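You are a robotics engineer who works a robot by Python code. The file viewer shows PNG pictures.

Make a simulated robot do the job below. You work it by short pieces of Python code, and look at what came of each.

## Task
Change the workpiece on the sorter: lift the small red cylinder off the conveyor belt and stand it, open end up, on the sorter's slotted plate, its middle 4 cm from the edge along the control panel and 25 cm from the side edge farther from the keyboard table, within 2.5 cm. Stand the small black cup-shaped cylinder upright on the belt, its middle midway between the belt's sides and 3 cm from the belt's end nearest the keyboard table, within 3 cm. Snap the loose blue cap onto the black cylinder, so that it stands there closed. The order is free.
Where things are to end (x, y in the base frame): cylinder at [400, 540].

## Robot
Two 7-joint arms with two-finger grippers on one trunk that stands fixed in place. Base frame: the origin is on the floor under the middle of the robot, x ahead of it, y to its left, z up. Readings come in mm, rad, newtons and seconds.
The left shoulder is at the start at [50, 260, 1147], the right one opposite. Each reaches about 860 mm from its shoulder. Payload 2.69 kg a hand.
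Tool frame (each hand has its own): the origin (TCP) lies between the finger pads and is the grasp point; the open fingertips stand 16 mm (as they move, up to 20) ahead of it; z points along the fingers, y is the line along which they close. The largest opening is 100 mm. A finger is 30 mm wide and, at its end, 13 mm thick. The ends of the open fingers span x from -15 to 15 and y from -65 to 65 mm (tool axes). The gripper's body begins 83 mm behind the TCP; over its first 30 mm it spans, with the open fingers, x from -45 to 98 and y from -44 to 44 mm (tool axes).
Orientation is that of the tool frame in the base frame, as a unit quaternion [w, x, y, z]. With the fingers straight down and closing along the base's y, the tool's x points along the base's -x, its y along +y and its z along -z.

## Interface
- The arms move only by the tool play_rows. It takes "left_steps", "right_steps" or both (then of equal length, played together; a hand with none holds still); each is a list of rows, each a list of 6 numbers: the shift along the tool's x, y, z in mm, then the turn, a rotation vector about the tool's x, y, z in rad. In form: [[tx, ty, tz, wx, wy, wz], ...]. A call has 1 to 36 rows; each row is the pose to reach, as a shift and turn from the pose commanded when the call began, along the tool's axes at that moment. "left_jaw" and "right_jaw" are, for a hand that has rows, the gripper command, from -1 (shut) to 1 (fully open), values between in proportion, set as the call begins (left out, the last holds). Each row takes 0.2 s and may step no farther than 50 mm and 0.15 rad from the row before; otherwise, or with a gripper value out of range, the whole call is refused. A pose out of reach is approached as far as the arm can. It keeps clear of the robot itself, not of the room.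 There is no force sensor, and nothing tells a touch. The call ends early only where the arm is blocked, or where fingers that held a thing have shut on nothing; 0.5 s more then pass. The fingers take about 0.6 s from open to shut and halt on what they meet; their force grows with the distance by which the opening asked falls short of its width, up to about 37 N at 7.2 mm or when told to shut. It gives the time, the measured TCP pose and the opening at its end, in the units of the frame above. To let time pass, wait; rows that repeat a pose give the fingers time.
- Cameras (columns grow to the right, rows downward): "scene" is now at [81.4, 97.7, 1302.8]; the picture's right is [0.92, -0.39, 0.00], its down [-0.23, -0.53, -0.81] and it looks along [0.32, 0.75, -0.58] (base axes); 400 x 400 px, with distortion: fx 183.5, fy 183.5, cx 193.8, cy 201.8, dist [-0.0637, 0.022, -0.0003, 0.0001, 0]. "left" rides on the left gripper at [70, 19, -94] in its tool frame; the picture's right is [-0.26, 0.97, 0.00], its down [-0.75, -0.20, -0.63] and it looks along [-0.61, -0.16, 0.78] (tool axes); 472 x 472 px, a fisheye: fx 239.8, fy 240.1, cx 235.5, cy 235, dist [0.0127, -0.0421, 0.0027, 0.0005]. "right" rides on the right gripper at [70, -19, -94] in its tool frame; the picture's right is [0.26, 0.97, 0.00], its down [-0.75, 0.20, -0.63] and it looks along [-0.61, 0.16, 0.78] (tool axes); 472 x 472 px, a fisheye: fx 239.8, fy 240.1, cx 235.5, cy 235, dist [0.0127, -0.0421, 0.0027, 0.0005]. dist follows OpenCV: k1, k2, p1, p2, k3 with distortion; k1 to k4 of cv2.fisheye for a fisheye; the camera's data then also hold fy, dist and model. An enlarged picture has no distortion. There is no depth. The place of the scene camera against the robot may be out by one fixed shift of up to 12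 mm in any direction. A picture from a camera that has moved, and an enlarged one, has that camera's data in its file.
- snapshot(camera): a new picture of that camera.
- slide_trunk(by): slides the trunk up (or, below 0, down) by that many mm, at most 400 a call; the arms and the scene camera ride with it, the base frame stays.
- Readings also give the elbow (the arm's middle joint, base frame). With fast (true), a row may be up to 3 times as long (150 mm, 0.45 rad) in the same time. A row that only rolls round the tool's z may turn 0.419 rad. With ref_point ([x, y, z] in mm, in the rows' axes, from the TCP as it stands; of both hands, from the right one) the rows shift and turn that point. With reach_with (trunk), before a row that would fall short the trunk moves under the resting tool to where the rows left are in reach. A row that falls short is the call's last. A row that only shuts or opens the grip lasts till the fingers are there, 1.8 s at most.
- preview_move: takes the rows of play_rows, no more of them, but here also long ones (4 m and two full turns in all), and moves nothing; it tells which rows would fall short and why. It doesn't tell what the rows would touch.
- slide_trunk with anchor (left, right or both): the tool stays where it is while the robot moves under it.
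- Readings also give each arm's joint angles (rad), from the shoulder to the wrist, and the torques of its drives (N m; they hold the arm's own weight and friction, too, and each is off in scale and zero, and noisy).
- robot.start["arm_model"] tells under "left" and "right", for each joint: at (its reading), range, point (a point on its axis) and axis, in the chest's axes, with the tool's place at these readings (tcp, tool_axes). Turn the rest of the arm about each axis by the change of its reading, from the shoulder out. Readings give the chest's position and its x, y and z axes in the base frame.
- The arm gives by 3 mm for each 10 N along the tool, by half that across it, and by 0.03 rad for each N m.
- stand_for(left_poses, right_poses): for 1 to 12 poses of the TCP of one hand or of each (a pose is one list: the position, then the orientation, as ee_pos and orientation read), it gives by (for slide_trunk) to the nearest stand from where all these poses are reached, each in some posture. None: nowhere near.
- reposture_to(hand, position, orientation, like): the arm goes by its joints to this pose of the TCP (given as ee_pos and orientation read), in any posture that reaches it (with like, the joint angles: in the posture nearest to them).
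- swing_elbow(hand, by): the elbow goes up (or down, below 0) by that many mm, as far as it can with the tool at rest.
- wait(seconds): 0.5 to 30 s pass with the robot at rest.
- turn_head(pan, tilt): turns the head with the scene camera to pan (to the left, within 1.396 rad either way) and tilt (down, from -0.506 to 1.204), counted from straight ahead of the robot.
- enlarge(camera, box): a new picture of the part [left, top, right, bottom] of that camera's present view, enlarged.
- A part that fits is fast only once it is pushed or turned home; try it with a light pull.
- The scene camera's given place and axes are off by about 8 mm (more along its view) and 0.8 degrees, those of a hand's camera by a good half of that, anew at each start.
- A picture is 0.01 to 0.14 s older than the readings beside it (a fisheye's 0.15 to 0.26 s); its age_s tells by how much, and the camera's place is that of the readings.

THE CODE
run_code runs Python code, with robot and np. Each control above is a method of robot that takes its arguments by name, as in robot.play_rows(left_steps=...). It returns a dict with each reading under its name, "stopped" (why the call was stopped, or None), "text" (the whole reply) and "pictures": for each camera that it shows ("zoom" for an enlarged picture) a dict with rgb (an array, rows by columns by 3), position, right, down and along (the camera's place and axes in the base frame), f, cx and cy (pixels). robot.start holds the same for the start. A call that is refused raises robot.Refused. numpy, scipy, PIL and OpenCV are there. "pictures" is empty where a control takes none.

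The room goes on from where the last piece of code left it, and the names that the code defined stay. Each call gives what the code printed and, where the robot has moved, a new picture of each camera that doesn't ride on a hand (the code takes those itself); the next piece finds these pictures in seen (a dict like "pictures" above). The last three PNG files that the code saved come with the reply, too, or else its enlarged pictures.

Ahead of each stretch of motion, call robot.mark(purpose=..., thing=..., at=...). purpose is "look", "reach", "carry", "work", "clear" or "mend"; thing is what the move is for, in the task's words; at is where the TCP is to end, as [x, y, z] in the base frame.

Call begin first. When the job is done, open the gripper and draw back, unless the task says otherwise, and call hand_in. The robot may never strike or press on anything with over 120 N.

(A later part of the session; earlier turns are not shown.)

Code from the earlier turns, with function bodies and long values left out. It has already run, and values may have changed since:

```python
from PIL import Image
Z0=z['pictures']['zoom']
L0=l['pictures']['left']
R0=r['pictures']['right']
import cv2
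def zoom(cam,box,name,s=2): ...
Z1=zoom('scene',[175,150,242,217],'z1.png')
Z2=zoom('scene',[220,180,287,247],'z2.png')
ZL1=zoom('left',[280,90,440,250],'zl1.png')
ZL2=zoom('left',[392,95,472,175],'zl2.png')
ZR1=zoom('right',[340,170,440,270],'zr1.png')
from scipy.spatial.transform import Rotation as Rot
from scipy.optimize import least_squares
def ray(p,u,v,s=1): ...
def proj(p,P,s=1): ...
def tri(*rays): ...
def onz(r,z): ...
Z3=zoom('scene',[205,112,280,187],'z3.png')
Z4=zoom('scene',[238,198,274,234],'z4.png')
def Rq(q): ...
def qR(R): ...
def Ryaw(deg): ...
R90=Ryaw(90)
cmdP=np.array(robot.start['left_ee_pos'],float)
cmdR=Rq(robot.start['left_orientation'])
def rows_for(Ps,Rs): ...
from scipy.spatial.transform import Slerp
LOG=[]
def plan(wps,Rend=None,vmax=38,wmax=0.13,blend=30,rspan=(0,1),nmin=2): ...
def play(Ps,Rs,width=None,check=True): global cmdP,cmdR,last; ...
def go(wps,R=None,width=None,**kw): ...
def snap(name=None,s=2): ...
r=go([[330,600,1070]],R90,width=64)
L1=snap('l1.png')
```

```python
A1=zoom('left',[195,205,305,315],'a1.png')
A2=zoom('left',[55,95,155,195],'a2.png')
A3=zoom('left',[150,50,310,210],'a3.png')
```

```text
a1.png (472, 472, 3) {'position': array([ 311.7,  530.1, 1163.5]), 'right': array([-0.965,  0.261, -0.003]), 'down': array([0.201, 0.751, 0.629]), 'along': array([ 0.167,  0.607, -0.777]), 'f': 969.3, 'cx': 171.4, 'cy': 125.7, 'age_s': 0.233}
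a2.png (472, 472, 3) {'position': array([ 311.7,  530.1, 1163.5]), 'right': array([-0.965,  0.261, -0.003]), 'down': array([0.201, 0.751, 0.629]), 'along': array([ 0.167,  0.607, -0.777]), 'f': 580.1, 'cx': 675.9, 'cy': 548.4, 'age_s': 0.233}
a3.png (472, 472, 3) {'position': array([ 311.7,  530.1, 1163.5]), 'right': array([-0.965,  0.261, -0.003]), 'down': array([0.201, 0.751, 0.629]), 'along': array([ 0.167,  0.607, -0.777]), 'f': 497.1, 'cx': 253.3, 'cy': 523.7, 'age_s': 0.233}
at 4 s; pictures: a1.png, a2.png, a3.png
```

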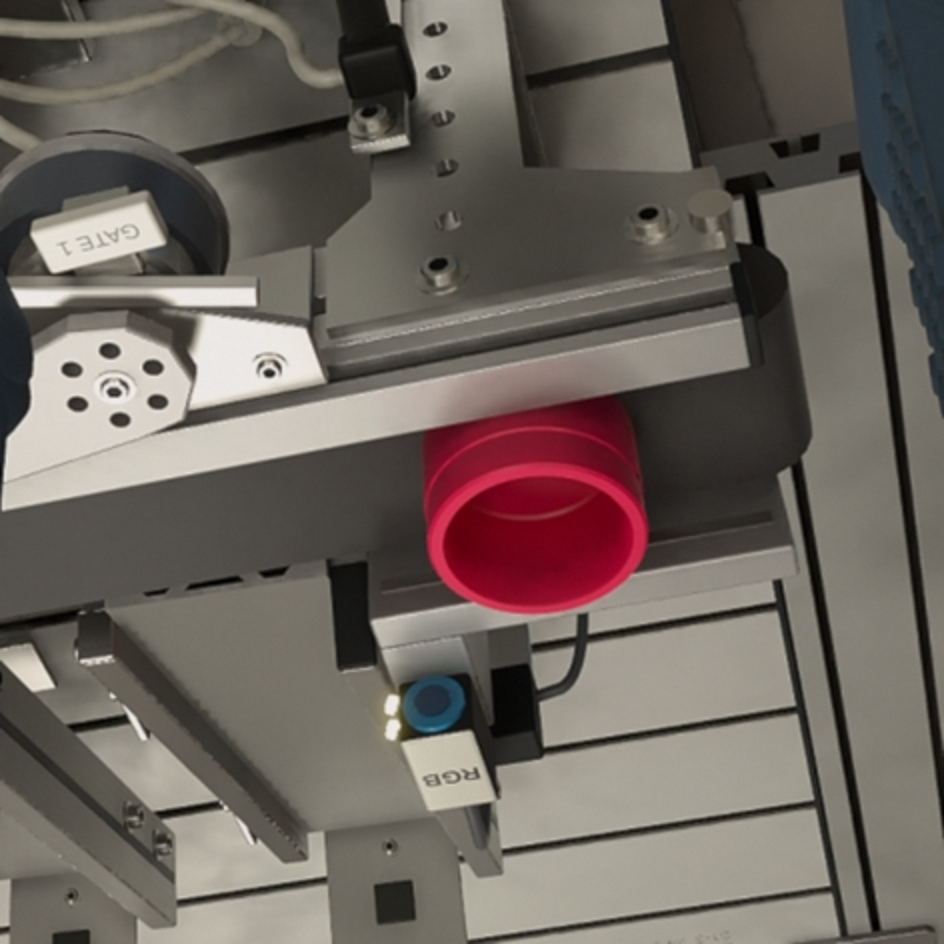

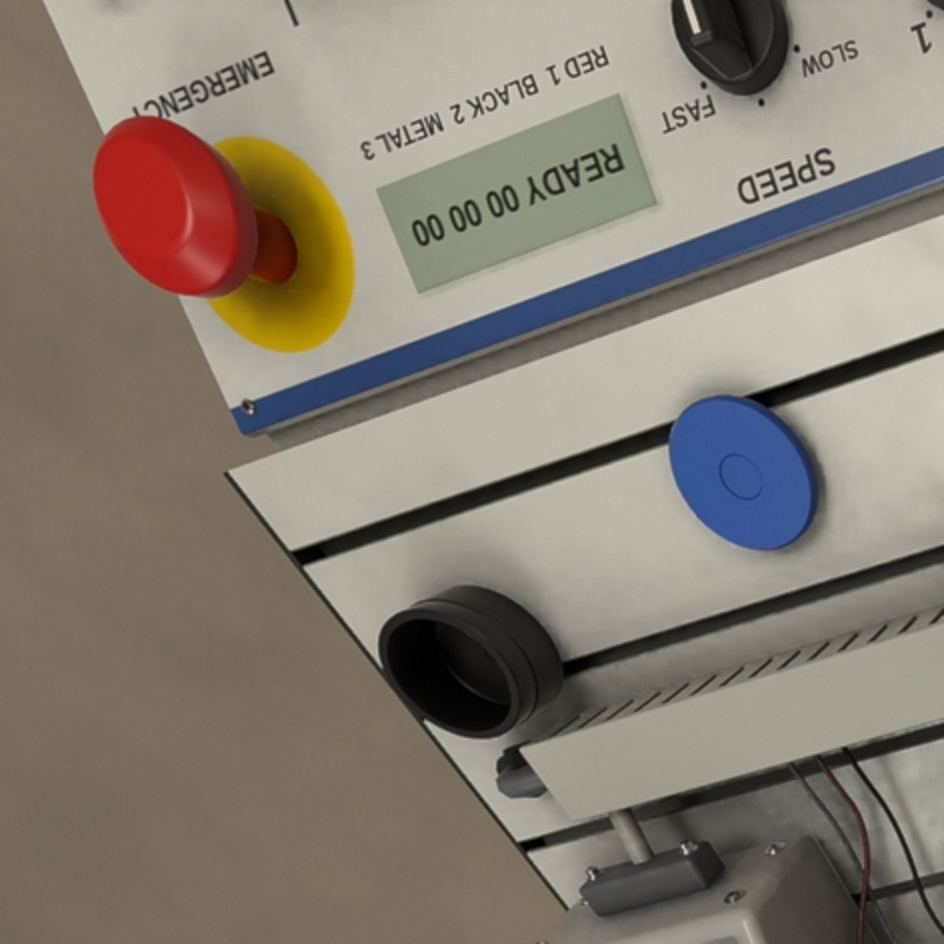

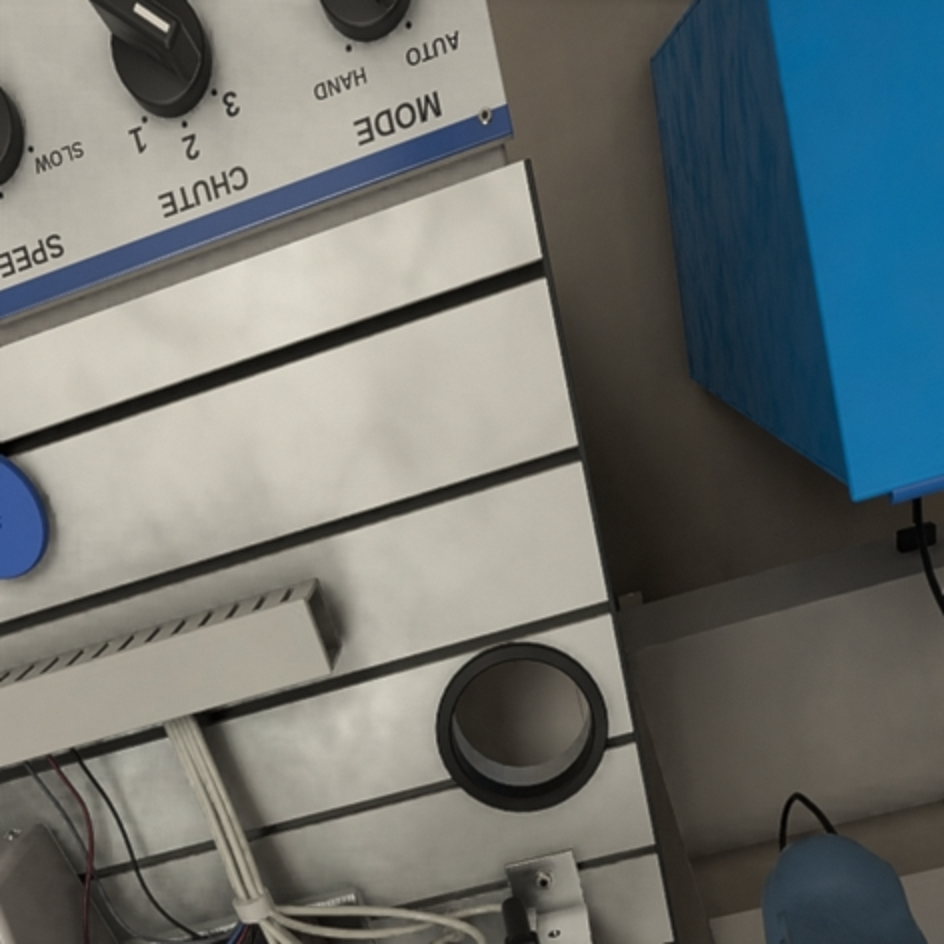

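```python
CAM={}
def reg(cam,*ps):
    for p in ps: CAM[id(p)]=cam
reg('S',Z0,Z1,Z2,Z3,Z4);reg('L',ZL1,ZL2,A1,A2,A3);reg('R',ZR1)
OBS={
'near':[(ZL1,89,403),(A3,524,160),(ZR1,590,6)],
'far':[(A2,229,471),(ZL1,113,840),(Z2,734,464)],
'cap':[(A2,741,476),(Z4,231,518),(ZR1,337,461)],
'black':[(A2,452,672),(Z4,618,243),(ZR1,251,657)],
'hole':[(A3,522,727),(ZL1,375,402),(ZR1,828,212)],
'foot':[(A3,544,880),(ZL1,494,388),(Z1,276,677),(ZR1,937,270)],
'g1':[(A1,114,391),(ZL1,657,561),(Z1,414,351)],
'red':[(A1,537,538),(ZL1,887,376),(Z1,205,314)],
'sA':[(A1,439,266),(ZL1,683,412),(Z1,263,437)],
'sB':[(A1,649,215),(ZL1,720,312),(Z1,167,463)],
'sC':[(A1,269,370),(ZL1,687,496),(Z1,343,374)],
'sD':[(A1,371,115),(ZL1,582,427),(Z1,297,541)],
'pn':[(A3,485,116),(ZL1,64,424),(ZR1,526,12)],
'pf':[(A2,248,407),(Z2,734,519)],
'l1':[(A2,657,203),(Z2,429,661),(ZR1,201,398)],
'l2':[(A2,420,293),(Z2,609,599),(ZR1,110,523)],
'l3':[(A2,619,94),(Z2,467,728),(ZR1,153,379)],
'l4':[(A2,377,189),(Z2,650,662),(ZR1,64,501)],
}
ERR={c:np.zeros(6) for c in 'LSR'}
def fix(p,e=None,cam=None):
    if e is None: e=ERR[cam or CAM.get(id(p),'L')]
    M=np.stack([p['right'],p['down'],p['along']],1)
    q=dict(p); q['position']=p['position']+M@e[:3]
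    M2=M@Rot.from_rotvec(e[3:]).as_matrix()
    q['right'],q['down'],q['along']=M2.T
    return q
def ba(extra=None,verbose=True):
    global ERR,PT
    names=list(OBS)
    x0=np.r_[np.zeros(18),np.concatenate([tri(*[ray(p,u,v,2) for p,u,v in OBS[n]])[0] for n in names])]
    def un(x): return {c:x[6*i:6*i+6]*[1,1,1,1e-3,1e-3,1e-3] for i,c in enumerate('LSR')},{n:x[18+3*i:21+3*i] for i,n in enumerate(names)}
    def res(x):
        E,P=un(x);out=[];cache={}
        for n in names:
            for p,u,v in OBS[n]:
                if id(p) not in cache: cache[id(p)]=fix(p,E[CAM.get(id(p),'L')])
                o,d=ray(cache[id(p)],u,v,2); w=P[n]-o; D=np.linalg.norm(w)
                out+=list(np.cross(w,d)/np.hypot(0.25,D*0.001))
        out+=list(x[:6]/[2.7,2.7,2.7,5,5,5])+list(x[6:12]/[7,7,9,8,8,8])+list(x[12:18]/[2.7,2.7,2.7,5,5,5])
        if extra: out+=list(extra(E,P))
        return np.array(out)
    s=least_squares(res,x0,loss='soft_l1',f_scale=2)
    ERR,PT=un(s.x); C=np.sqrt(np.diag(np.linalg.inv(s.jac.T@s.jac)))
    print('cost',s.cost,len(s.fun))
    for i,c in enumerate('LSR'): print(c,s.x[6*i:6*i+6],'+-',C[6*i:6*i+6])
    if verbose:
        for i,n in enumerate(names): print(n,PT[n].round(1),'+-',C[18+3*i:21+3*i].round(1),tri(*[ray(fix(p),u,v,2) for p,u,v in OBS[n]])[1])
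ex=lambda E,P:[(P['near'][2]-P['far'][2])/0.5,(P['l1'][2]-P['l2'][2])/0.5,(P['pn'][2]-P['pf'][2])/0.5]
ba(ex)
```

```text
cost 28.6957383019686 183
L [ -3.403  -3.674 -10.917   2.944   4.798  -2.472] +- [1.502 2.225 2.726 2.617 3.092 3.244]
S [ -6.749  -0.988  -5.648   5.023 -11.498   8.683] +- [4.358 4.898 2.971 5.755 5.57  3.562]
R [ 0.661 -2.361  1.194 11.075 -6.006 -3.878] +- [2.49  2.626 2.377 4.198 4.114 3.496]
near [302.9 501.9 788.1] +- [0.9 0.6 4.9] [0.3, 0.2, 0.2]
far [650.7 503.3 788.3] +- [3.2 1.9 4.9] [0.1, 0.1, 0.1]
cap [500.8 542.3 797.7] +- [2.2 1.4 5. ] [0.1, 0.3, 0.2]
black [608.5 565.9 814.5] +- [2.9 1.9 5. ] [0.6, 0.4, 0.8]
hole [343.7 661.3 792.2] +- [1.4 1.9 5.6] [1.1, 1.1, 0.1]
foot [351.5 725.9 795.4] +- [1.5 2.6 5.8] [0.4, 0.4, 0.6, 0.6]
g1 [409.3 729.6 924.7] +- [2.4 3.4 5.3] [0.3, 0.5, 0.2]
red [345.2 778.9 930.5] +- [1.8 4.  5.2] [0.5, 1.0, 0.7]
sA [353.2 740.8 895.2] +- [1.7 3.1 5.2] [0.2, 0.3, 0.2]
sB [314.3 739.4 894.5] +- [1.4 2.8 5.1] [0.1, 0.4, 0.3]
sC [384.7 739.7 915.3] +- [2.1 3.4 5.3] [0.5, 0.6, 0.2]
sD [364.6 735.4 850.2] +- [1.7 2.9 5.5] [0.6, 0.7, 0.3]
pn [311.7 489.2 776.7] +- [0.9 0.6 5. ] [0.3, 0.5, 0.2]
pf [641.3 490.3 776.7] +- [3.1 1.8 5. ] [0.0, 0.0]
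l1 [497.6 479.3 772.1] +- [2.1 1.3 5. ] [0.1, 0.5, 0.5]
l2 [574.8 479.6 772.1] +- [2.6 1.6 5.1] [0.1, 0.4, 0.3]
l3 [497.  456.  763.7] +- [2.1 1.3 5.1] [0.2, 0.5, 0.5]
l4 [574.1 455.8 763.3] +- [2.7 1.6 5.2] [0.6, 0.4, 0.8]
at 4 s; pictures: none, as the robot has not moved
```

```python
G1=zoom('left',[115,175,390,450],'g1.png')
G2=zoom('right',[75,165,385,472],'g2.png')
G3=zoom('left',[150,130,350,330],'g3.png')
```

```text
g1.png (472, 472, 3) {'position': array([ 311.7,  530.1, 1163.5]), 'right': array([-0.965,  0.261, -0.003]), 'down': array([0.201, 0.751, 0.629]), 'along': array([ 0.167,  0.607, -0.777]), 'f': 156.0, 'cx': 137.3, 'cy': 137.3, 'age_s': 0.233}
g2.png (472, 472, 3) {'position': array([ 302. ,   35.2, 1309.9]), 'right': array([-0.257,  0.966,  0.002]), 'down': array([0.751, 0.199, 0.629]), 'along': array([ 0.608,  0.163, -0.777]), 'f': 110.1, 'cx': 235.8, 'cy': 235.8, 'age_s': 0.205}
g3.png (472, 472, 3) {'position': array([ 311.7,  530.1, 1163.5]), 'right': array([-0.965,  0.261, -0.003]), 'down': array([0.201, 0.751, 0.629]), 'along': array([ 0.167,  0.607, -0.777]), 'f': 487.4, 'cx': 197.0, 'cy': 249.4, 'age_s': 0.233}
at 4 s; pictures: g1.png, g2.png, g3.png
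```

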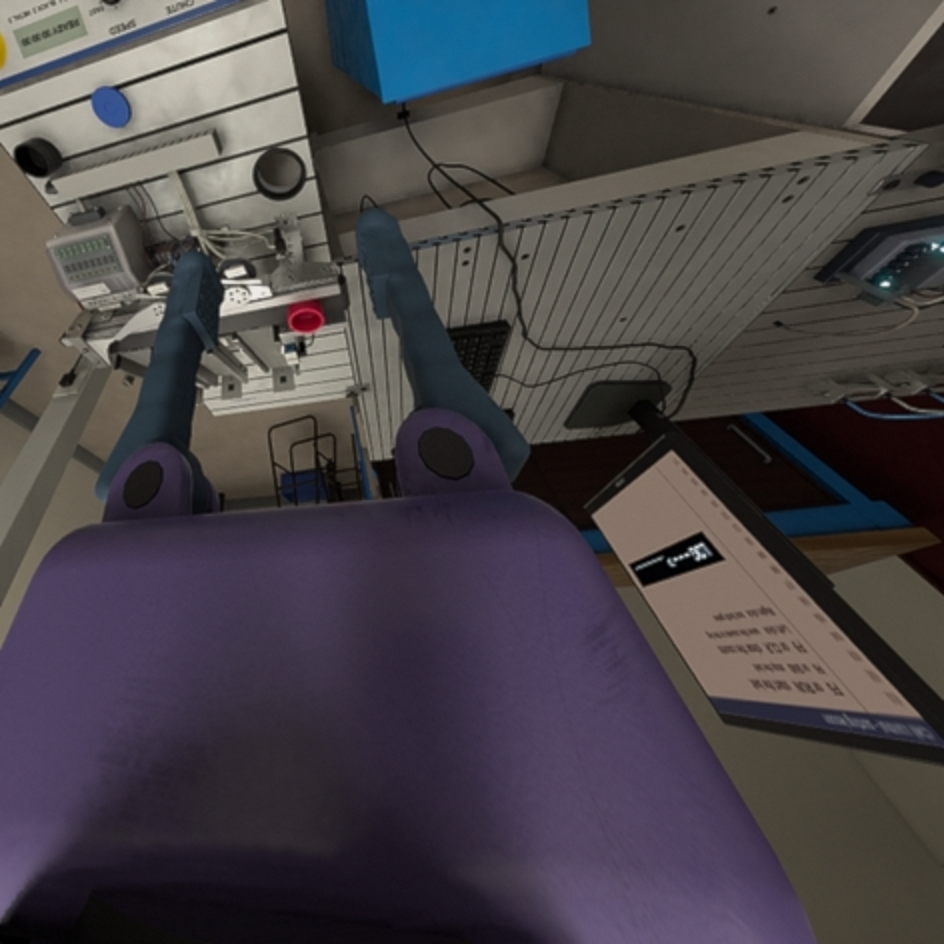

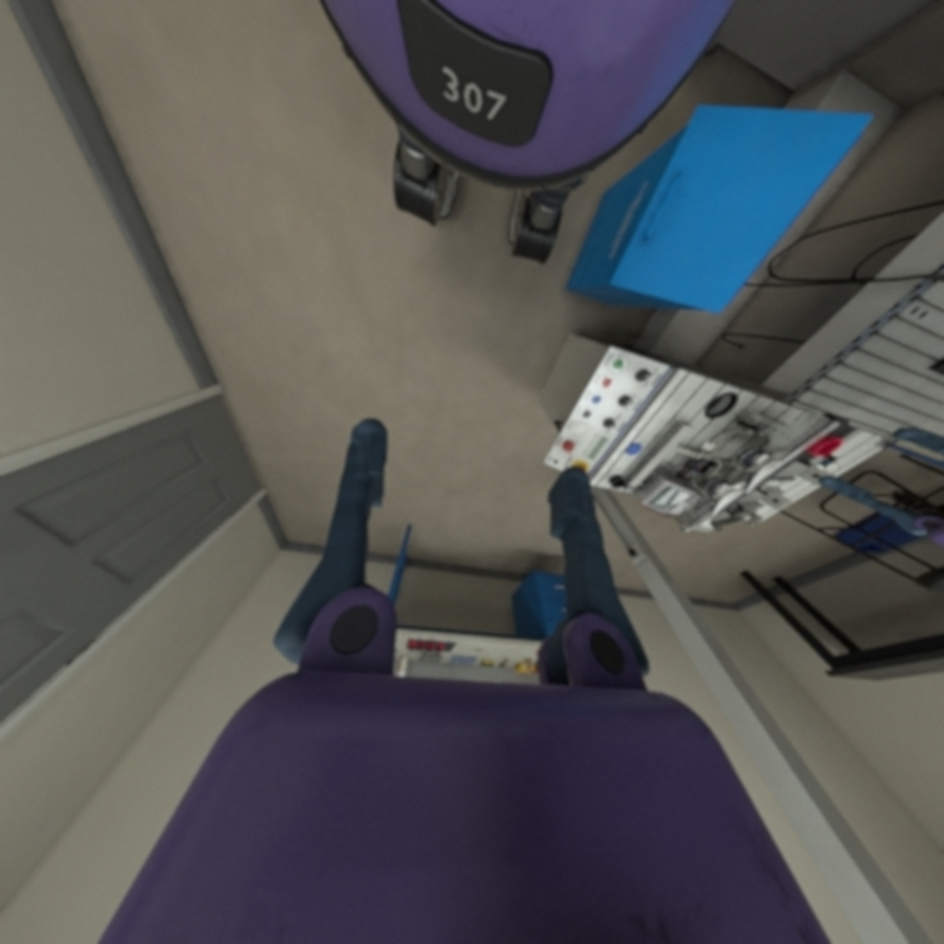

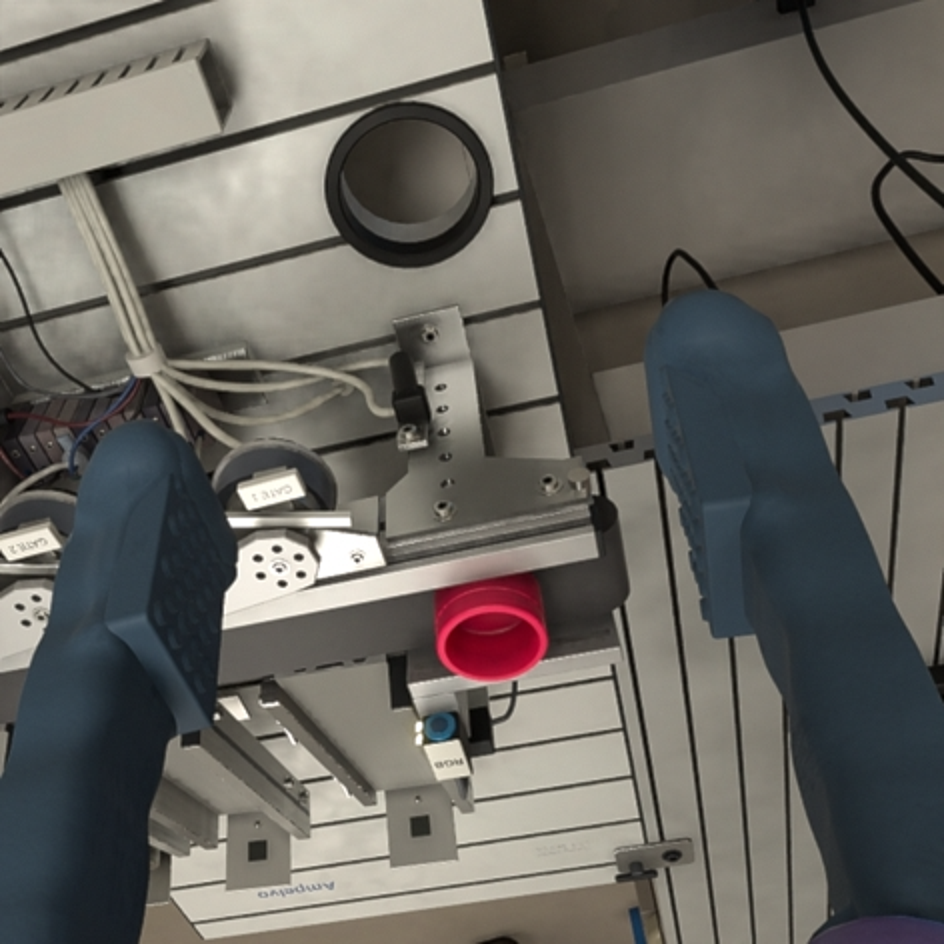

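```python
def nomcam(side):
    a=np.radians(15)*side; t=np.radians(39)
    rad=np.array([np.cos(a),np.sin(a),0]); right=np.array([-np.sin(a),np.cos(a),0])
    along=-rad*np.sin(t)+np.array([0,0,np.cos(t)]); down=np.cross(along,right)
    return dict(position=np.array([70,18.8*side,-94.]),right=right,down=down,along=along)
NL,NR=nomcam(1),nomcam(-1); print(NL)
def intool(p,N=NL): q=dict(p); q.update(N); return q
def toolpose(p,N=NL):
    M=np.stack([p['right'],p['down'],p['along']],1); Mn=np.stack([N['right'],N['down'],N['along']],1)
    R=Rot.from_matrix(M@Mn.T); return p['position']-R.apply(N['position']),R
for p in (L0,L1): P,R=toolpose(p); print(P,R.as_matrix().round(4).tolist())
tcp0=np.array([288.3,374.3,1159.5]); Rt0=Rq(robot.start['left_orientation'])
def segdist(o,d,a,b):
    ts=np.linspace(0,1,41)[:,None]; Q=a+(b-a)*ts-o
    return np.linalg.norm(np.cross(Q,d),axis=1).min()
def gres(E,g):
    a,b,c,r,y64=g; out=[]
    def dd(p,u,v,P,sig):
        o,d=ray(p,u,v,2); return list(np.cross(np.array(P)-o,d)/sig)
    pl=fix(intool(L1),E['L']); pr=fix(intool(R0,NR),E['R']); ps=fix(Z3,E['S'])
    out+=dd(pl,300,741,[a,-b,c],.2)+dd(pl,691.5,700,[a,b,c],.2)+dd(pr,264,748,[a,-b,c],.2)+dd(pr,698,773,[a,b,c],.2)
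    out+=dd(ps,244,95,tcp0+Rt0.apply([a,b,c]),.7)+dd(ps,463,168,tcp0+Rt0.apply([a,-b,c]),.7)
    def caps(p,uvs,y,z,sig,T=None):
        A=np.array([-(15-r),y,z]);B=np.array([15-r,y,z])
        if T: A=tcp0+Rt0.apply(A);B=tcp0+Rt0.apply(B)
        return [(segdist(*ray(p,u,v,2),A,B)-r)/sig for u,v in uvs]
    yo,zo=65-r,16-r; Lf=np.hypot(yo-b,zo-c); z64=c+np.sqrt(Lf**2-(y64-b)**2)
    out+=caps(fix(intool(ZL1),E['L']),[(200,660),(167,672),(153,702),(243,682)],yo,zo,.6)
    out+=caps(fix(intool(L0),E['L']),[(295,452),(273,468),(316,463)],-yo,zo,.6)
    out+=caps(pr,[(268,362),(240,378),(293,380)],-yo,zo,.6)+caps(pr,[(680,459),(655,473),(703,478)],yo,zo,.6)
    pg=fix(intool(G3),E['L'])
    out+=caps(pg,[(143,420),(100,442),(185,440)],-y64,z64,.4)+caps(pg,[(708,290),(660,313),(645,355),(768,321)],y64,z64,.4)
    out+=caps(ps,[(452,715),(465,750),(500,760),(560,750),(610,733),(624,705)],-yo,zo,1,1)
    out+=caps(ps,[(128,495),(140,517),(165,524),(220,514),(255,500),(265,478)],yo,zo,1,1)
    return out
def ba(extra=None,verbose=True):
    global ERR,PT,GP
    names=list(OBS)
    x0=np.r_[np.concatenate([ERR[c]*[1,1,1,1e3,1e3,1e3] for c in 'LSR']),GP,np.concatenate([tri(*[ray(fix(p),u,v,2) for p,u,v in OBS[n]])[0] for n in names])]
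    def un(x): return {c:x[6*i:6*i+6]*[1,1,1,1e-3,1e-3,1e-3] for i,c in enumerate('LSR')},{n:x[23+3*i:26+3*i] for i,n in enumerate(names)}
    def res(x):
        E,P=un(x);out=[];cache={}
        for n in names:
            for p,u,v in OBS[n]:
                if id(p) not in cache: cache[id(p)]=fix(p,E[CAM.get(id(p),'L')])
                o,d=ray(cache[id(p)],u,v,2); w=P[n]-o; D=np.linalg.norm(w)
                out+=list(np.cross(w,d)/np.hypot(0.4,D*0.001))
        out+=list(x[:6]/[3,3,6,5,5,5])+list(x[6:12]/[7,7,11,8,8,8])+list(x[12:18]/[3,3,6,5,5,5])
        if extra: out+=list(extra(E,P))
        return np.array(out+gres(E,x[18:23]))
    s=least_squares(res,x0,loss='soft_l1',f_scale=2,max_nfev=25)
    ERR,PT=un(s.x); GP=s.x[18:23]; C=np.sqrt(np.diag(np.linalg.inv(s.jac.T@s.jac)))
    print('cost',s.cost,len(s.fun),'GP',GP,C[18:23]); print(np.array(gres(ERR,GP)).round(1))
    for i,c in enumerate('LSR'): print(c,s.x[6*i:6*i+6],'+-',C[6*i:6*i+6])
    if verbose:
        for i,n in enumerate(names): print(n,PT[n].round(1),'+-',C[23+3*i:26+3*i].round(1),tri(*[ray(fix(p),u,v,2) for p,u,v in OBS[n]])[1])
GP=np.array([15,28,-75,7,39.])
ba(ex)
```

```text
{'position': array([ 70. ,  18.8, -94. ]), 'right': array([-0.259,  0.966,  0.   ]), 'down': array([-0.751, -0.201, -0.629]), 'along': array([-0.608, -0.163,  0.777])}
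[ 288.674  374.143 1158.837] [[-1.0, -0.004, 0.0021], [-0.004, 1.0, 0.0007], [-0.0021, 0.0007, -1.0]]
[ 330.958  599.95  1069.481] [[-0.0022, -1.0, 0.0032], [-1.0, 0.0022, -0.0011], [0.0011, -0.0032, -1.0]]
cost 27.519297441691098 233 GP [ 12.512  31.006 -74.75    7.708  39.706] [0.614 0.324 0.462 0.22  0.27 ]
[-0.1  0.1 -0.   0.  -0.2  0.2 -0.   0.1 -0.1  0.   0.1 -0.2  0.4 -0.1  0.5  0.2 -0.4 -0.7 -0.2  0.3 -0.4 -0.3  0.4  0.6 -0.4  0.   0.2 -0.3 -0.6 -0.1 -0.3
  0.3 -0.7  0.2 -0.3  0.   0.3  1.   0.8  0.7 -0.4  0.   0.5  0.3  0.8  0.6 -0.2 -0.3  0.2  0.6]
L [-4.985 -3.765 -9.813  3.891  5.404 -0.101] +- [0.279 0.264 0.617 1.502 1.923 1.754]
S [ -1.642   2.785  -6.815   7.499 -16.463   9.459] +- [1.151 0.973 1.514 1.865 1.851 2.63 ]
R [-1.124 -4.741  0.35   8.913 -7.984 -2.039] +- [0.287 0.342 0.601 2.059 1.527 2.063]
near [303.6 501.7 785.1] +- [0.5 0.5 1.6] [0.3, 0.3, 0.1]
far [652.7 502.8 785.3] +- [1.7 1.2 1.6] [0.2, 0.4, 0.2]
cap [502.6 542.2 794.6] +- [1.  1.  1.7] [0.1, 0.2, 0.2]
black [610.7 565.8 811.6] +- [1.5 1.3 1.7] [0.7, 0.4, 1.1]
hole [344.9 662.2 788.9] +- [0.7 1.4 2.5] [1.1, 1.1, 0.1]
foot [352.9 727.  792.2] +- [0.7 1.8 2.5] [0.4, 0.3, 0.7, 0.6]
g1 [411.5 731.  921.7] +- [1.4 2.7 2.7] [0.3, 0.5, 0.2]
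red [347.  781.  927.6] +- [0.9 3.  2.6] [0.5, 1.1, 0.8]
sA [354.9 742.3 892.1] +- [0.8 2.3 2.5] [0.2, 0.3, 0.1]
sB [315.8 741.1 891.4] +- [0.7 2.  2.3] [0.2, 0.3, 0.1]
sC [386.7 741.2 912.3] +- [1.1 2.6 2.6] [0.5, 0.6, 0.3]
sD [366.4 736.9 846.9] +- [0.9 2.2 2.7] [0.6, 0.7, 0.4]
pn [312.4 489.  773.6] +- [0.5 0.5 1.6] [0.3, 0.5, 0.3]
pf [643.2 489.8 773.6] +- [1.7 1.2 1.6] [0.1, 0.1]
l1 [499.3 478.8 769. ] +- [1.  0.9 1.5] [0.1, 0.5, 0.5]
l2 [576.7 479.1 769. ] +- [1.2 1.1 1.5] [0.1, 0.3, 0.2]
l3 [498.6 455.5 760.6] +- [1.  0.9 1.6] [0.1, 0.3, 0.4]
l4 [575.9 455.2 760.1] +- [1.3 1.1 1.7] [0.5, 0.3, 0.7]
at 4 s; pictures: none, as the robot has not moved
```

```python
robot.mark(purpose='reach',thing='small red cylinder',at=[347,781,930])
r=go([[346,775,1015],[347,781,972]],R90,blend=40)
L2=snap('l2.png')
B1=zoom('left',[160,110,340,290],'b1.png')
```

```text
9 rows; stopped None pos [346.5, 780.6, 971.8] err [-0.5 -0.4 -0.2] [ 0.    -0.    -0.006] w 64.1 chest [1.7, -0.5, 1147.4] elbow [99.1, 580.3, 1213.0]
  q [-0.394, 1.815, 0.044, 0.92, 1.974, -1.431, 0.941] tau [7.59, 18.53, 5.4, -3.27, -0.1, 0.13, -0.01]
b1.png (472, 472, 3) {'position': array([ 328.1,  711.2, 1065.2]), 'right': array([-0.965,  0.261, -0.001]), 'down': array([0.203, 0.75 , 0.63 ]), 'along': array([ 0.165,  0.608, -0.777]), 'f': 535.9, 'cx': 193.2, 'cy': 335.5, 'age_s': 0.244}
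at 6 s; pictures: scene, l2.png, b1.png
```

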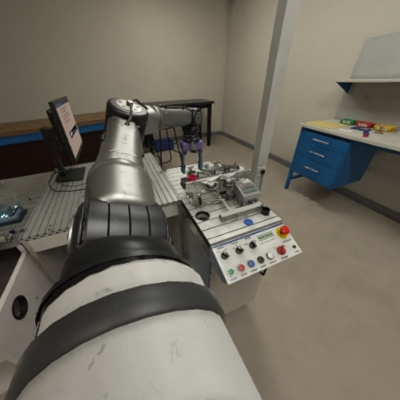

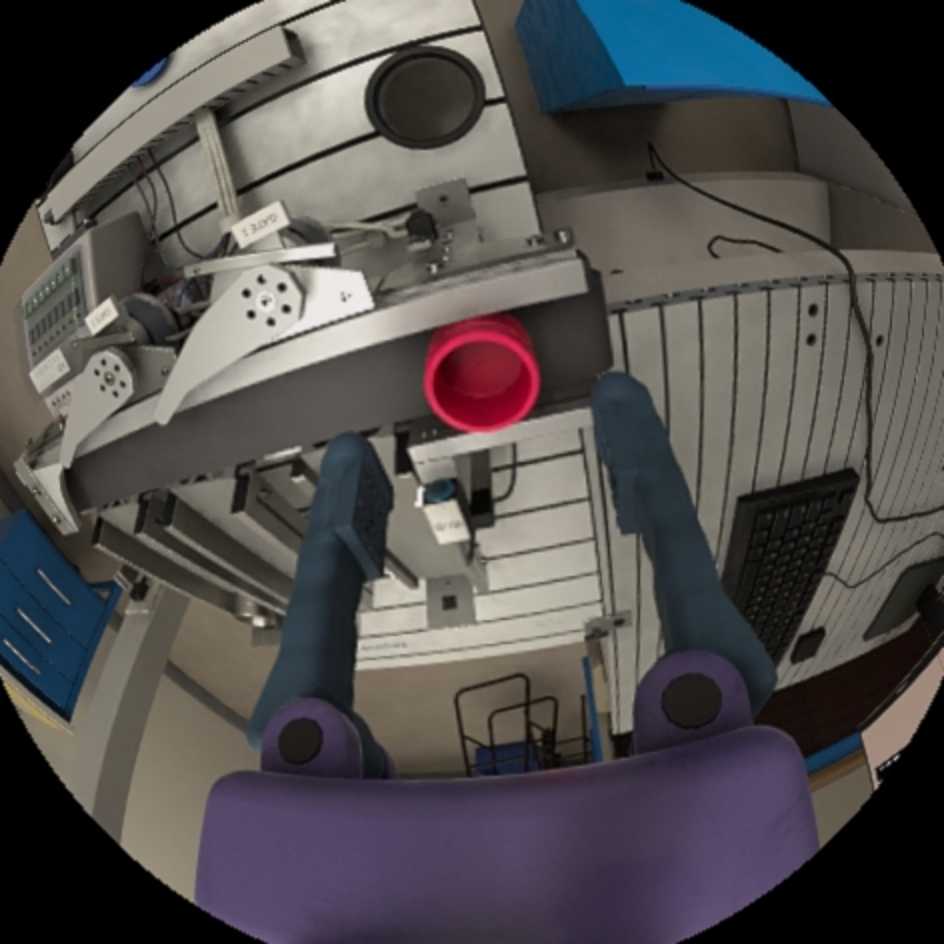

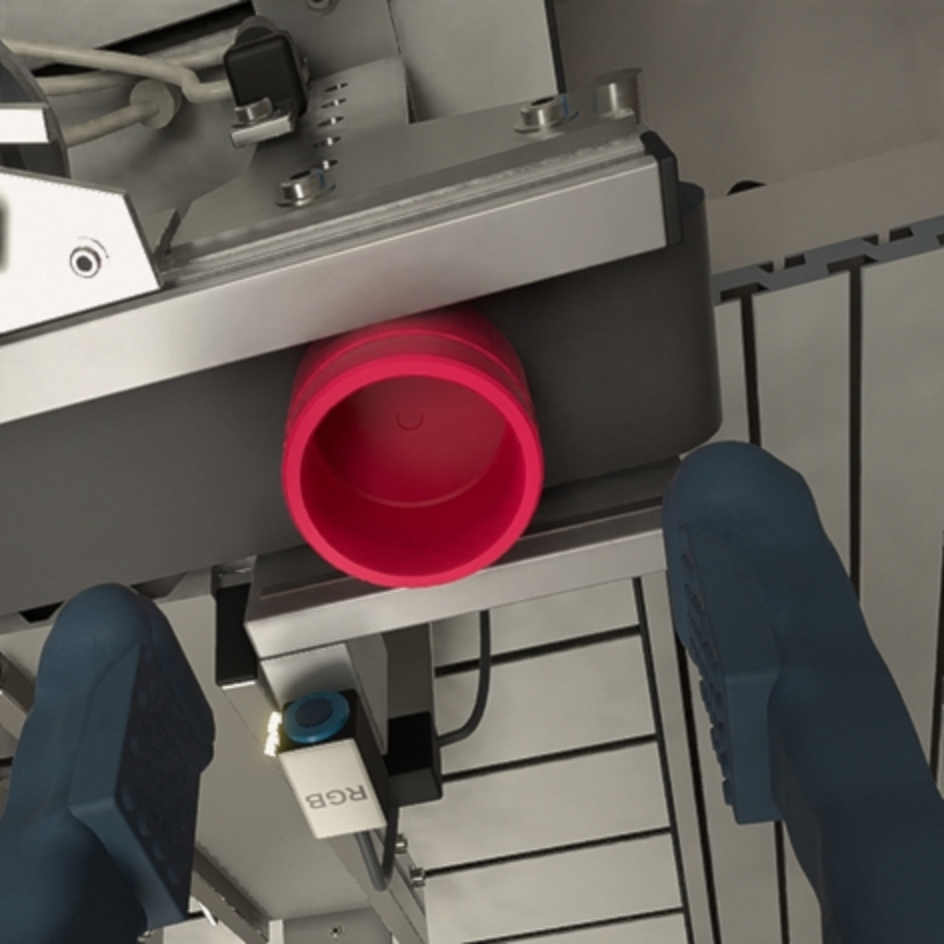

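```python
OBS['red'].append((B1,414,472)); OBS['sC'].append((B1,86,263)); OBS['g1'].append((L2,265,302)); OBS['hole'].append((L2,425,97)); OBS['foot'].append((L2,443,202))
OBS['r1']=[(A1,741,317),(B1,655,164)];OBS['r2']=[(A1,749,368),(B1,667,247)]
OBS['r3']=[(A1,371,620),(B1,246,624)];OBS['r4']=[(A1,379,650),(B1,258,659)]
OBS['q1']=[(A1,401,741),(B1,279,755)];OBS['q2']=[(A1,474,729),(B1,353,739)];OBS['q3']=[(A1,496,799),(B1,386,826)];OBS['q4']=[(A1,428,811),(B1,316,838)]
ba(ex)
def overlay(p,name,curves,s=2):
    im=np.array(Image.fromarray(p['rgb']).resize((p['rgb'].shape[1]*s,p['rgb'].shape[0]*s),Image.BICUBIC))
    for C in curves:
        for u,v in proj(fix(p),C,s): cv2.circle(im,(int(round(u)),int(round(v))),1,(0,255,0),-1)
    Image.fromarray(im).save(name)
def circ(c,r,n=60):
    t=np.linspace(0,2*np.pi,n,endpoint=False); return np.array(c)+np.stack([r*np.cos(t),r*np.sin(t),0*t],1)
c=PT['red']
overlay(B1,'o1.png',[circ(c,20),circ(c-[0,0,25],20)]);overlay(A1,'o2.png',[circ(c,20),circ(c-[0,0,25],20)])
for z in (900,903): print([onz(ray(fix(B1),u,v,2),z).round(1) for u,v in [(409,418),(600,473),(150,583)]])
print([onz(ray(fix(B1),u,v,2),888).round(1) for u,v in [(722,415),(707,220)]])
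```

```text
cost 55.32055330591882 296 GP [ 12.496  30.624 -74.107   7.963  39.425] [0.63  0.334 0.44  0.213 0.272]
[-0.3  0.3 -0.4  0.2 -0.1  0.5  0.1 -0.1  0.2  0.1  0.2 -0.6  0.9 -0.4  0.7  0.5 -0.7 -1.1 -0.3  0.4 -0.3 -1.1  0.3 -0.3 -0.3 -0.1 -0.6 -0.3 -0.5 -0.  -0.9
 -0.1 -1.4 -0.1 -0.5 -0.2 -0.3  0.1  0.7  0.8 -0.2  0.2  0.7  0.4  1.   0.9 -0.  -0.2  0.2  0.4]
L [-5.128 -3.458 -8.447  6.269  7.125 -1.432] +- [0.188 0.239 0.565 1.197 0.948 0.852]
S [ -1.406   2.364  -6.567   6.288 -17.184  10.486] +- [0.99  0.967 1.38  1.718 1.363 1.865]
R [-1.1   -4.707  1.364  9.455 -8.205 -3.012] +- [0.281 0.328 0.574 1.779 1.222 1.818]
near [303.6 502.  783.3] +- [0.5 0.5 1.5] [0.5, 0.3, 0.2]
far [653.1 503.7 783.5] +- [1.5 0.7 1.5] [0.2, 0.3, 0.1]
cap [503.  542.8 792.8] +- [0.9 0.7 1.5] [0.1, 0.3, 0.2]
black [611.4 566.8 809.4] +- [1.3 0.9 1.6] [0.7, 0.3, 1.0]
hole [345.6 665.  784.1] +- [0.4 0.5 1.3] [1.7, 1.2, 0.5, 1.0]
foot [353.3 729.4 788.5] +- [0.4 0.6 1.3] [0.8, 0.4, 0.4, 0.6, 0.7]
g1 [409.4 728.9 922.8] +- [0.6 0.6 1.2] [0.9, 0.4, 0.3, 1.0]
red [345.5 775.3 931.1] +- [0.4 1.1 1.5] [0.7, 1.9, 0.9, 0.9]
sA [354.4 742.2 891.6] +- [0.7 1.9 2.2] [0.2, 0.4, 0.2]
sB [315.4 741.  890.9] +- [0.5 1.7 2. ] [0.1, 0.1, 0.0]
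sC [385.4 739.9 912.8] +- [0.5 0.7 1.2] [0.7, 0.4, 0.6, 0.6]
sD [365.8 736.9 846.3] +- [0.8 1.8 2.4] [0.6, 0.6, 0.4]
pn [312.5 489.2 771.8] +- [0.5 0.5 1.4] [0.2, 0.4, 0.2]
pf [643.7 490.6 771.8] +- [1.4 0.8 1.5] [0.2, 0.2]
l1 [499.7 479.4 767.1] +- [0.8 0.7 1.3] [0.0, 0.7, 0.6]
l2 [577.3 479.7 767.1] +- [1.  0.7 1.3] [0.1, 0.2, 0.1]
l3 [499.1 455.9 758.8] +- [0.8 0.7 1.4] [0.2, 0.4, 0.3]
l4 [576.6 455.8 758.2] +- [1.1 0.7 1.5] [0.6, 0.2, 0.8]
r1 [304.5 746.9 915.7] +- [0.5 0.8 1.6] [0.8, 0.8]
r2 [304.5 757.6 917.2] +- [0.5 0.9 1.7] [0.5, 0.5]
r3 [382.4 802.  919.6] +- [0.8 1.8 2.3] [0.5, 0.5]
r4 [382.2 808.2 921.9] +- [0.9 2.  2.5] [0.7, 0.7]
q1 [380.9 819.1 935.6] +- [1.  2.7 2.8] [0.7, 0.7]
q2 [366.6 816.4 938.1] +- [0.8 2.7 2.8] [0.2, 0.2]
q3 [366.4 836.3 939.8] +- [1.  3.9 3.5] [0.4, 0.4]
q4 [379.8 837.2 939. ] +- [1.3 3.9 3.6] [0.9, 0.9]
[array([347.3, 781. , 900. ]), array([317.2, 799.8, 900. ]), array([403., 801., 900.])]
[array([347. , 779.6, 903. ]), array([317.5, 798.1, 903. ]), array([401.7, 799.3, 903. ])]
[array([293.1, 800.7, 888. ]), array([293.2, 765.4, 888. ])]
at 6 s; pictures: o1.png, o2.png
```

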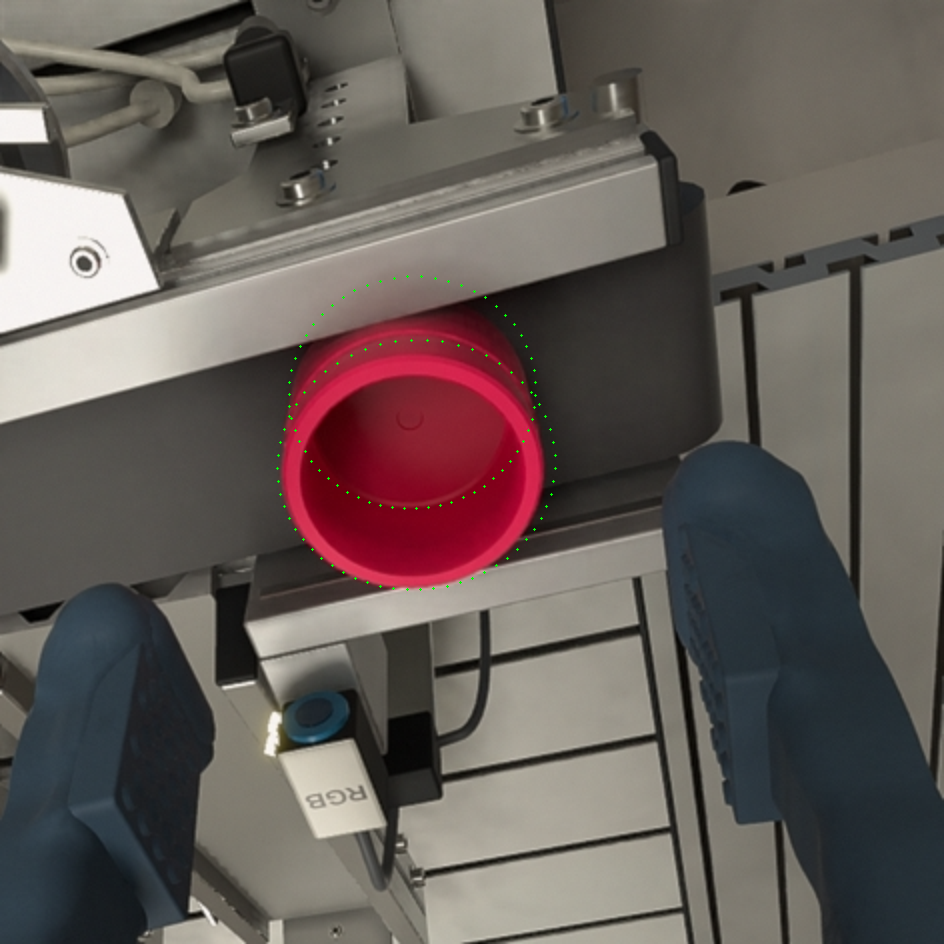

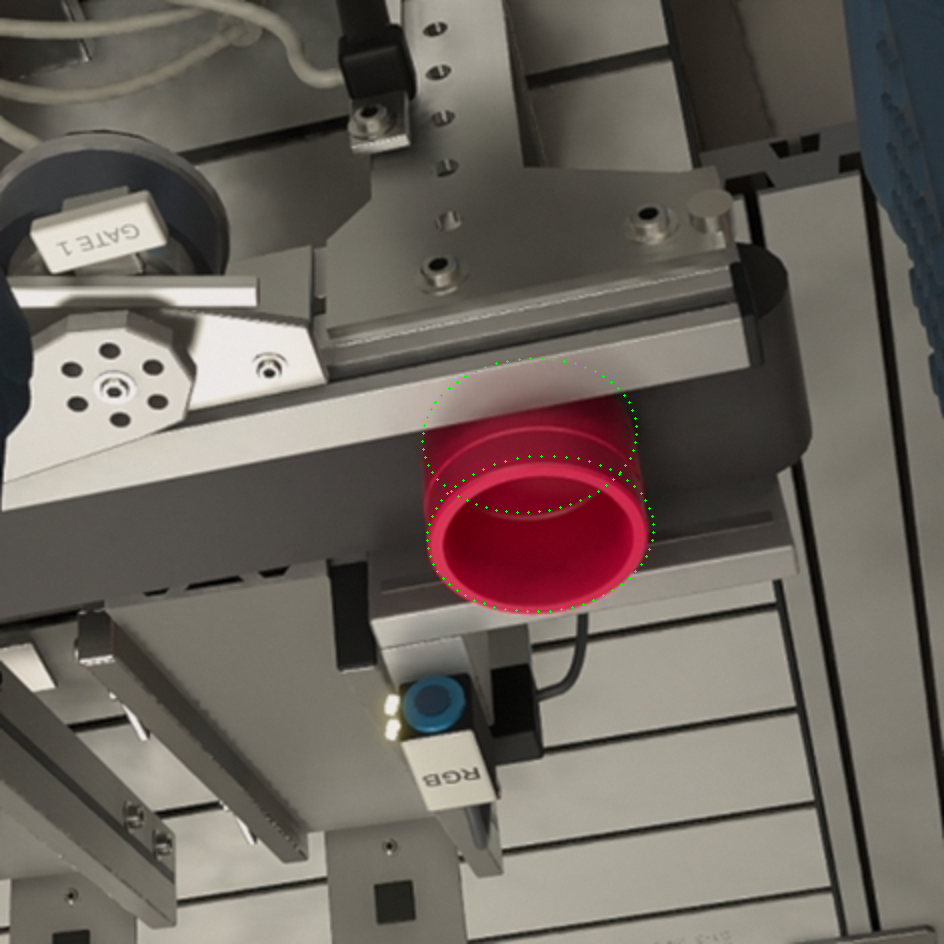

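```python
from scipy.sparse import lil_matrix
def key(p): return (CAM.get(id(p),'L'),)+tuple(np.round(p['position'],1))
def Mof(p):
    return Rot.from_matrix(np.stack([p['right'],p['down'],p['along']],1)).as_matrix()
def cray(p,u,v,s=2):
    q=dict(p,position=np.zeros(3),right=np.eye(3)[0],down=np.eye(3)[1],along=np.eye(3)[2]); return ray(q,u,v,s)[1]
STN={}
def fix(p,e=None,cam=None):
    if e is None: e=ERR[cam or CAM.get(id(p),'L')]+STN.get(key(p),0)
    M=Mof(p); q=dict(p); q['position']=p['position']+M@e[:3]
    q['right'],q['down'],q['along']=(M@Rot.from_rotvec(e[3:]).as_matrix()).T
    return q
CIR={'red':[(B1,[(283,478),(300,416),(345,372),(415,354),(480,368),(528,412),(544,465),(530,522),(485,569),(415,588),(350,576),(303,536)]),
            (A1,[(428,543),(445,499),(490,470),(540,462),(595,470),(635,500),(648,535),(632,577),(590,604),(535,613),(480,603),(443,578)]),
            (Z1,[(152,317),(170,297),(205,290),(240,296),(257,313)]),
            (ZL1,[(835,436),(818,410),(840,367),(880,331),(920,318),(905,406),(870,428),(935,375)])],
     'black':[(A2,[(380,650),(395,617),(430,607),(470,620),(505,655),(521,695),(510,727),(478,738),(435,724),(398,692)]),
              (Z4,[(516,228),(540,194),(595,183),(660,195),(703,225),(719,262),(700,291),(645,304),(580,292),(533,263)])]}
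CI={'red':np.r_[PT['red'],19.3],'black':np.r_[PT['black'],19.3]}
for n in ('red','black','hole'): OBS.pop(n,None)
def ba(extra=None,show=None):
    global ERR,PT,GP,STN,CI
    names=list(OBS); cn=list(CIR)
    pics={}
    for n in names:
        for o in OBS[n]: pics[key(o[0])]=o[0]
    for n in cn:
        for o in CIR[n]: pics[key(o[0])]=o[0]
    ks=list(pics); Ms=np.array([Mof(pics[k]) for k in ks]); Os=np.array([pics[k]['position'] for k in ks]); ci=np.array(['LSR'.index(k[0]) for k in ks])
    oi=[];pi=[];dr=[]
    for i,n in enumerate(names):
        for p,u,v in OBS[n]: oi.append(ks.index(key(p)));pi.append(i);dr.append(cray(p,u,v))
    oj=[];pj=[];dj=[]
    for i,n in enumerate(cn):
        for p,uv in CIR[n]:
            for u,v in uv: oj.append(ks.index(key(p)));pj.append(i);dj.append(cray(p,u,v))
    dr=np.array(dr);dj=np.array(dj); sc=np.array([1,1,1,1e-3,1e-3,1e-3]); K=len(ks);N=len(names)
    x0=np.r_[np.concatenate([ERR[c]/sc for c in 'LSR']),GP,np.zeros(6*K),np.concatenate([tri(*[ray(fix(p),u,v,2) for p,u,v in OBS[n]])[0] for n in names]),np.concatenate([CI[n] for n in cn])]
    def un(x): return x[:18].reshape(3,6)*sc,x[23:23+6*K].reshape(K,6)*sc,x[23+6*K:23+6*K+3*N].reshape(N,3),x[23+6*K+3*N:].reshape(-1,4)
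    gc={}
    def res(x):
        E,S,P,C=un(x); e=E[ci]+S
        O=Os+np.einsum('kij,kj->ki',Ms,e[:,:3]); M=Ms@Rot.from_rotvec(e[:,3:]).as_matrix()
        d=np.einsum('nij,nj->ni',M[oi],dr); w=P[pi]-O[oi]
        r1=(np.cross(w,d)/np.hypot(0.15,np.linalg.norm(w,axis=1)*0.0008)[:,None]).ravel()
        d=np.einsum('nij,nj->ni',M[oj],dj); t=(C[pj,2]-O[oj,2])/d[:,2]; Q=O[oj]+d*t[:,None]
        r2=(np.linalg.norm(Q[:,:2]-C[pj,:2],axis=1)-C[pj,3])/np.hypot(0.25,t*0.001)
        kk=x[:23].tobytes()
        if kk not in gc: gc[kk]=gres(dict(zip('LSR',E)),x[18:23])
        ex_=extra(dict(zip(cn,C)),dict(zip(names,P))) if extra else []
        return np.r_[r1,r2,x[:18]/[3,3,6,5,5,5,7,7,11,8,8,8,3,3,6,5,5,5],(S/sc/[.6,.6,.6,2,2,2]).ravel(),ex_,gc[kk]]
    s=least_squares(res,x0,loss='soft_l1',f_scale=2,max_nfev=30)
    E,S,P,C=un(s.x); ERR=dict(zip('LSR',E));STN=dict(zip(ks,S));PT=dict(zip(names,P));CI=dict(zip(cn,C));GP=s.x[18:23]
    sE,sS,sP,sC=un(np.sqrt(np.diag(np.linalg.inv(s.jac.T@s.jac))))
    print('cost',s.cost,len(s.fun),'GP',GP); print('L',E[0]/sc,sE[0]/sc)
    for k,v in STN.items(): print(k[0],np.array(k[1:]),(v/sc).round(1))
    for i,n in enumerate(names):
        if show is None or n in show: print(n,P[i].round(1),'+-',sP[i].round(1),tri(*[ray(fix(p),u,v,2) for p,u,v in OBS[n]])[1])
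    for i,n in enumerate(cn): print('circle',n,C[i].round(2),'+-',sC[i].round(2))
ex=lambda C,P:[(P['near'][2]-P['far'][2])/0.5,(P['l1'][2]-P['l2'][2])/0.5,(P['pn'][2]-P['pf'][2])/0.5]
ba(ex)
c=CI['red'][:3];rr=CI['red'][3]
overlay(B1,'o1.png',[circ(c,rr),circ(c-[0,0,25],20)])
for z in (900,903): print([onz(ray(fix(B1),u,v,2),z).round(1) for u,v in [(409,418),(600,473),(150,583)]])
```

```text
cost 58.442734741624456 350 GP [ 12.559  30.939 -74.831   7.725  39.676]
L [-4.847 -3.545 -9.736  5.292  3.855 -0.735] [0.271 0.335 0.619 2.251 2.007 1.802]
L [ 218.4  392.6 1252.7] [ 0.2 -0.   0.3 -0.4 -0.5 -1.6]
L [ 311.7  530.1 1163.5] [ 0.  -1.   1.1  0.7  0.6  0.2]
R [ 302.    35.2 1310. ] [-0.  -0.1  0.   0.7 -1.8 -0.8]
S [  81.4   97.7 1302.8] [-0.1 -0.1 -0.3  0.5 -0.9  0.4]
L [ 328.1  711.2 1065.2] [-0.   1.3 -1.1  0.3  0.4  0.8]
near [303.7 501.1 782.4] +- [0.8 0.8 1.6] [0.5, 0.3, 0.3]
far [653.8 501.9 782.7] +- [1.8 1.1 1.7] [0.1, 0.1, 0.1]
cap [503.3 541.5 792. ] +- [1.1 1.  1.6] [0.1, 0.3, 0.2]
foot [353.9 729.5 786.2] +- [0.8 1.2 1.7] [0.8, 0.6, 0.2, 0.7, 0.8]
g1 [410.5 728.7 921.8] +- [0.8 1.1 1.3] [0.5, 0.2, 0.2, 0.2]
sA [354.9 742.  890.3] +- [0.8 1.6 1.8] [0.3, 0.4, 0.2]
sB [315.7 740.7 889.6] +- [0.7 1.5 1.6] [0.1, 0.1, 0.2]
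sC [386.5 740.3 911. ] +- [0.7 1.1 1.3] [0.3, 0.6, 0.4, 0.1]
sD [366.3 736.3 845.1] +- [0.8 1.6 2. ] [0.4, 0.6, 0.3]
pn [312.5 488.2 771. ] +- [0.8 0.8 1.6] [0.3, 0.3, 0.1]
pf [644.5 488.8 771. ] +- [1.7 1.2 1.7] [0.1, 0.1]
l1 [499.9 477.9 766.4] +- [1.1 1.  1.5] [0.1, 0.5, 0.4]
l2 [577.6 478.1 766.4] +- [1.3 1.1 1.5] [0.1, 0.4, 0.3]
l3 [499.2 454.4 758.1] +- [1.1 1.  1.6] [0.2, 0.4, 0.5]
l4 [576.9 454.1 757.5] +- [1.3 1.1 1.7] [0.5, 0.3, 0.7]
r1 [304.1 747.8 913.3] +- [0.6 1.1 1.4] [0.2, 0.2]
r2 [304.  759.  914.5] +- [0.6 1.2 1.5] [0.1, 0.1]
r3 [384.8 806.4 914.5] +- [0.9 1.7 1.8] [0.0, 0.0]
r4 [384.8 813.4 916.3] +- [0.9 1.8 1.9] [0.2, 0.2]
q1 [384.  826.2 929.1] +- [1.  2.2 2. ] [0.0, 0.0]
q2 [369.3 824.7 930.5] +- [0.9 2.2 2.1] [0.2, 0.2]
q3 [369.8 848.9 929.6] +- [1.  3.  2.6] [0.0, 0.0]
q4 [383.5 847.4 930.8] +- [1.1 2.8 2.4] [0.1, 0.1]
circle red [346.85 779.41 926.67  19.96] +- [0.64 1.26 1.28 0.14]
circle black [612.35 565.71 808.13  19.92] +- [1.43 1.14 1.58 0.17]
[array([347.6, 781.7, 900. ]), array([317.1, 800.9, 900. ]), array([404.3, 802. , 900. ])]
[array([347.3, 780.3, 903. ]), array([317.4, 799.2, 903. ]), array([403. , 800.2, 903. ])]
at 6 s; pictures: o1.png
```

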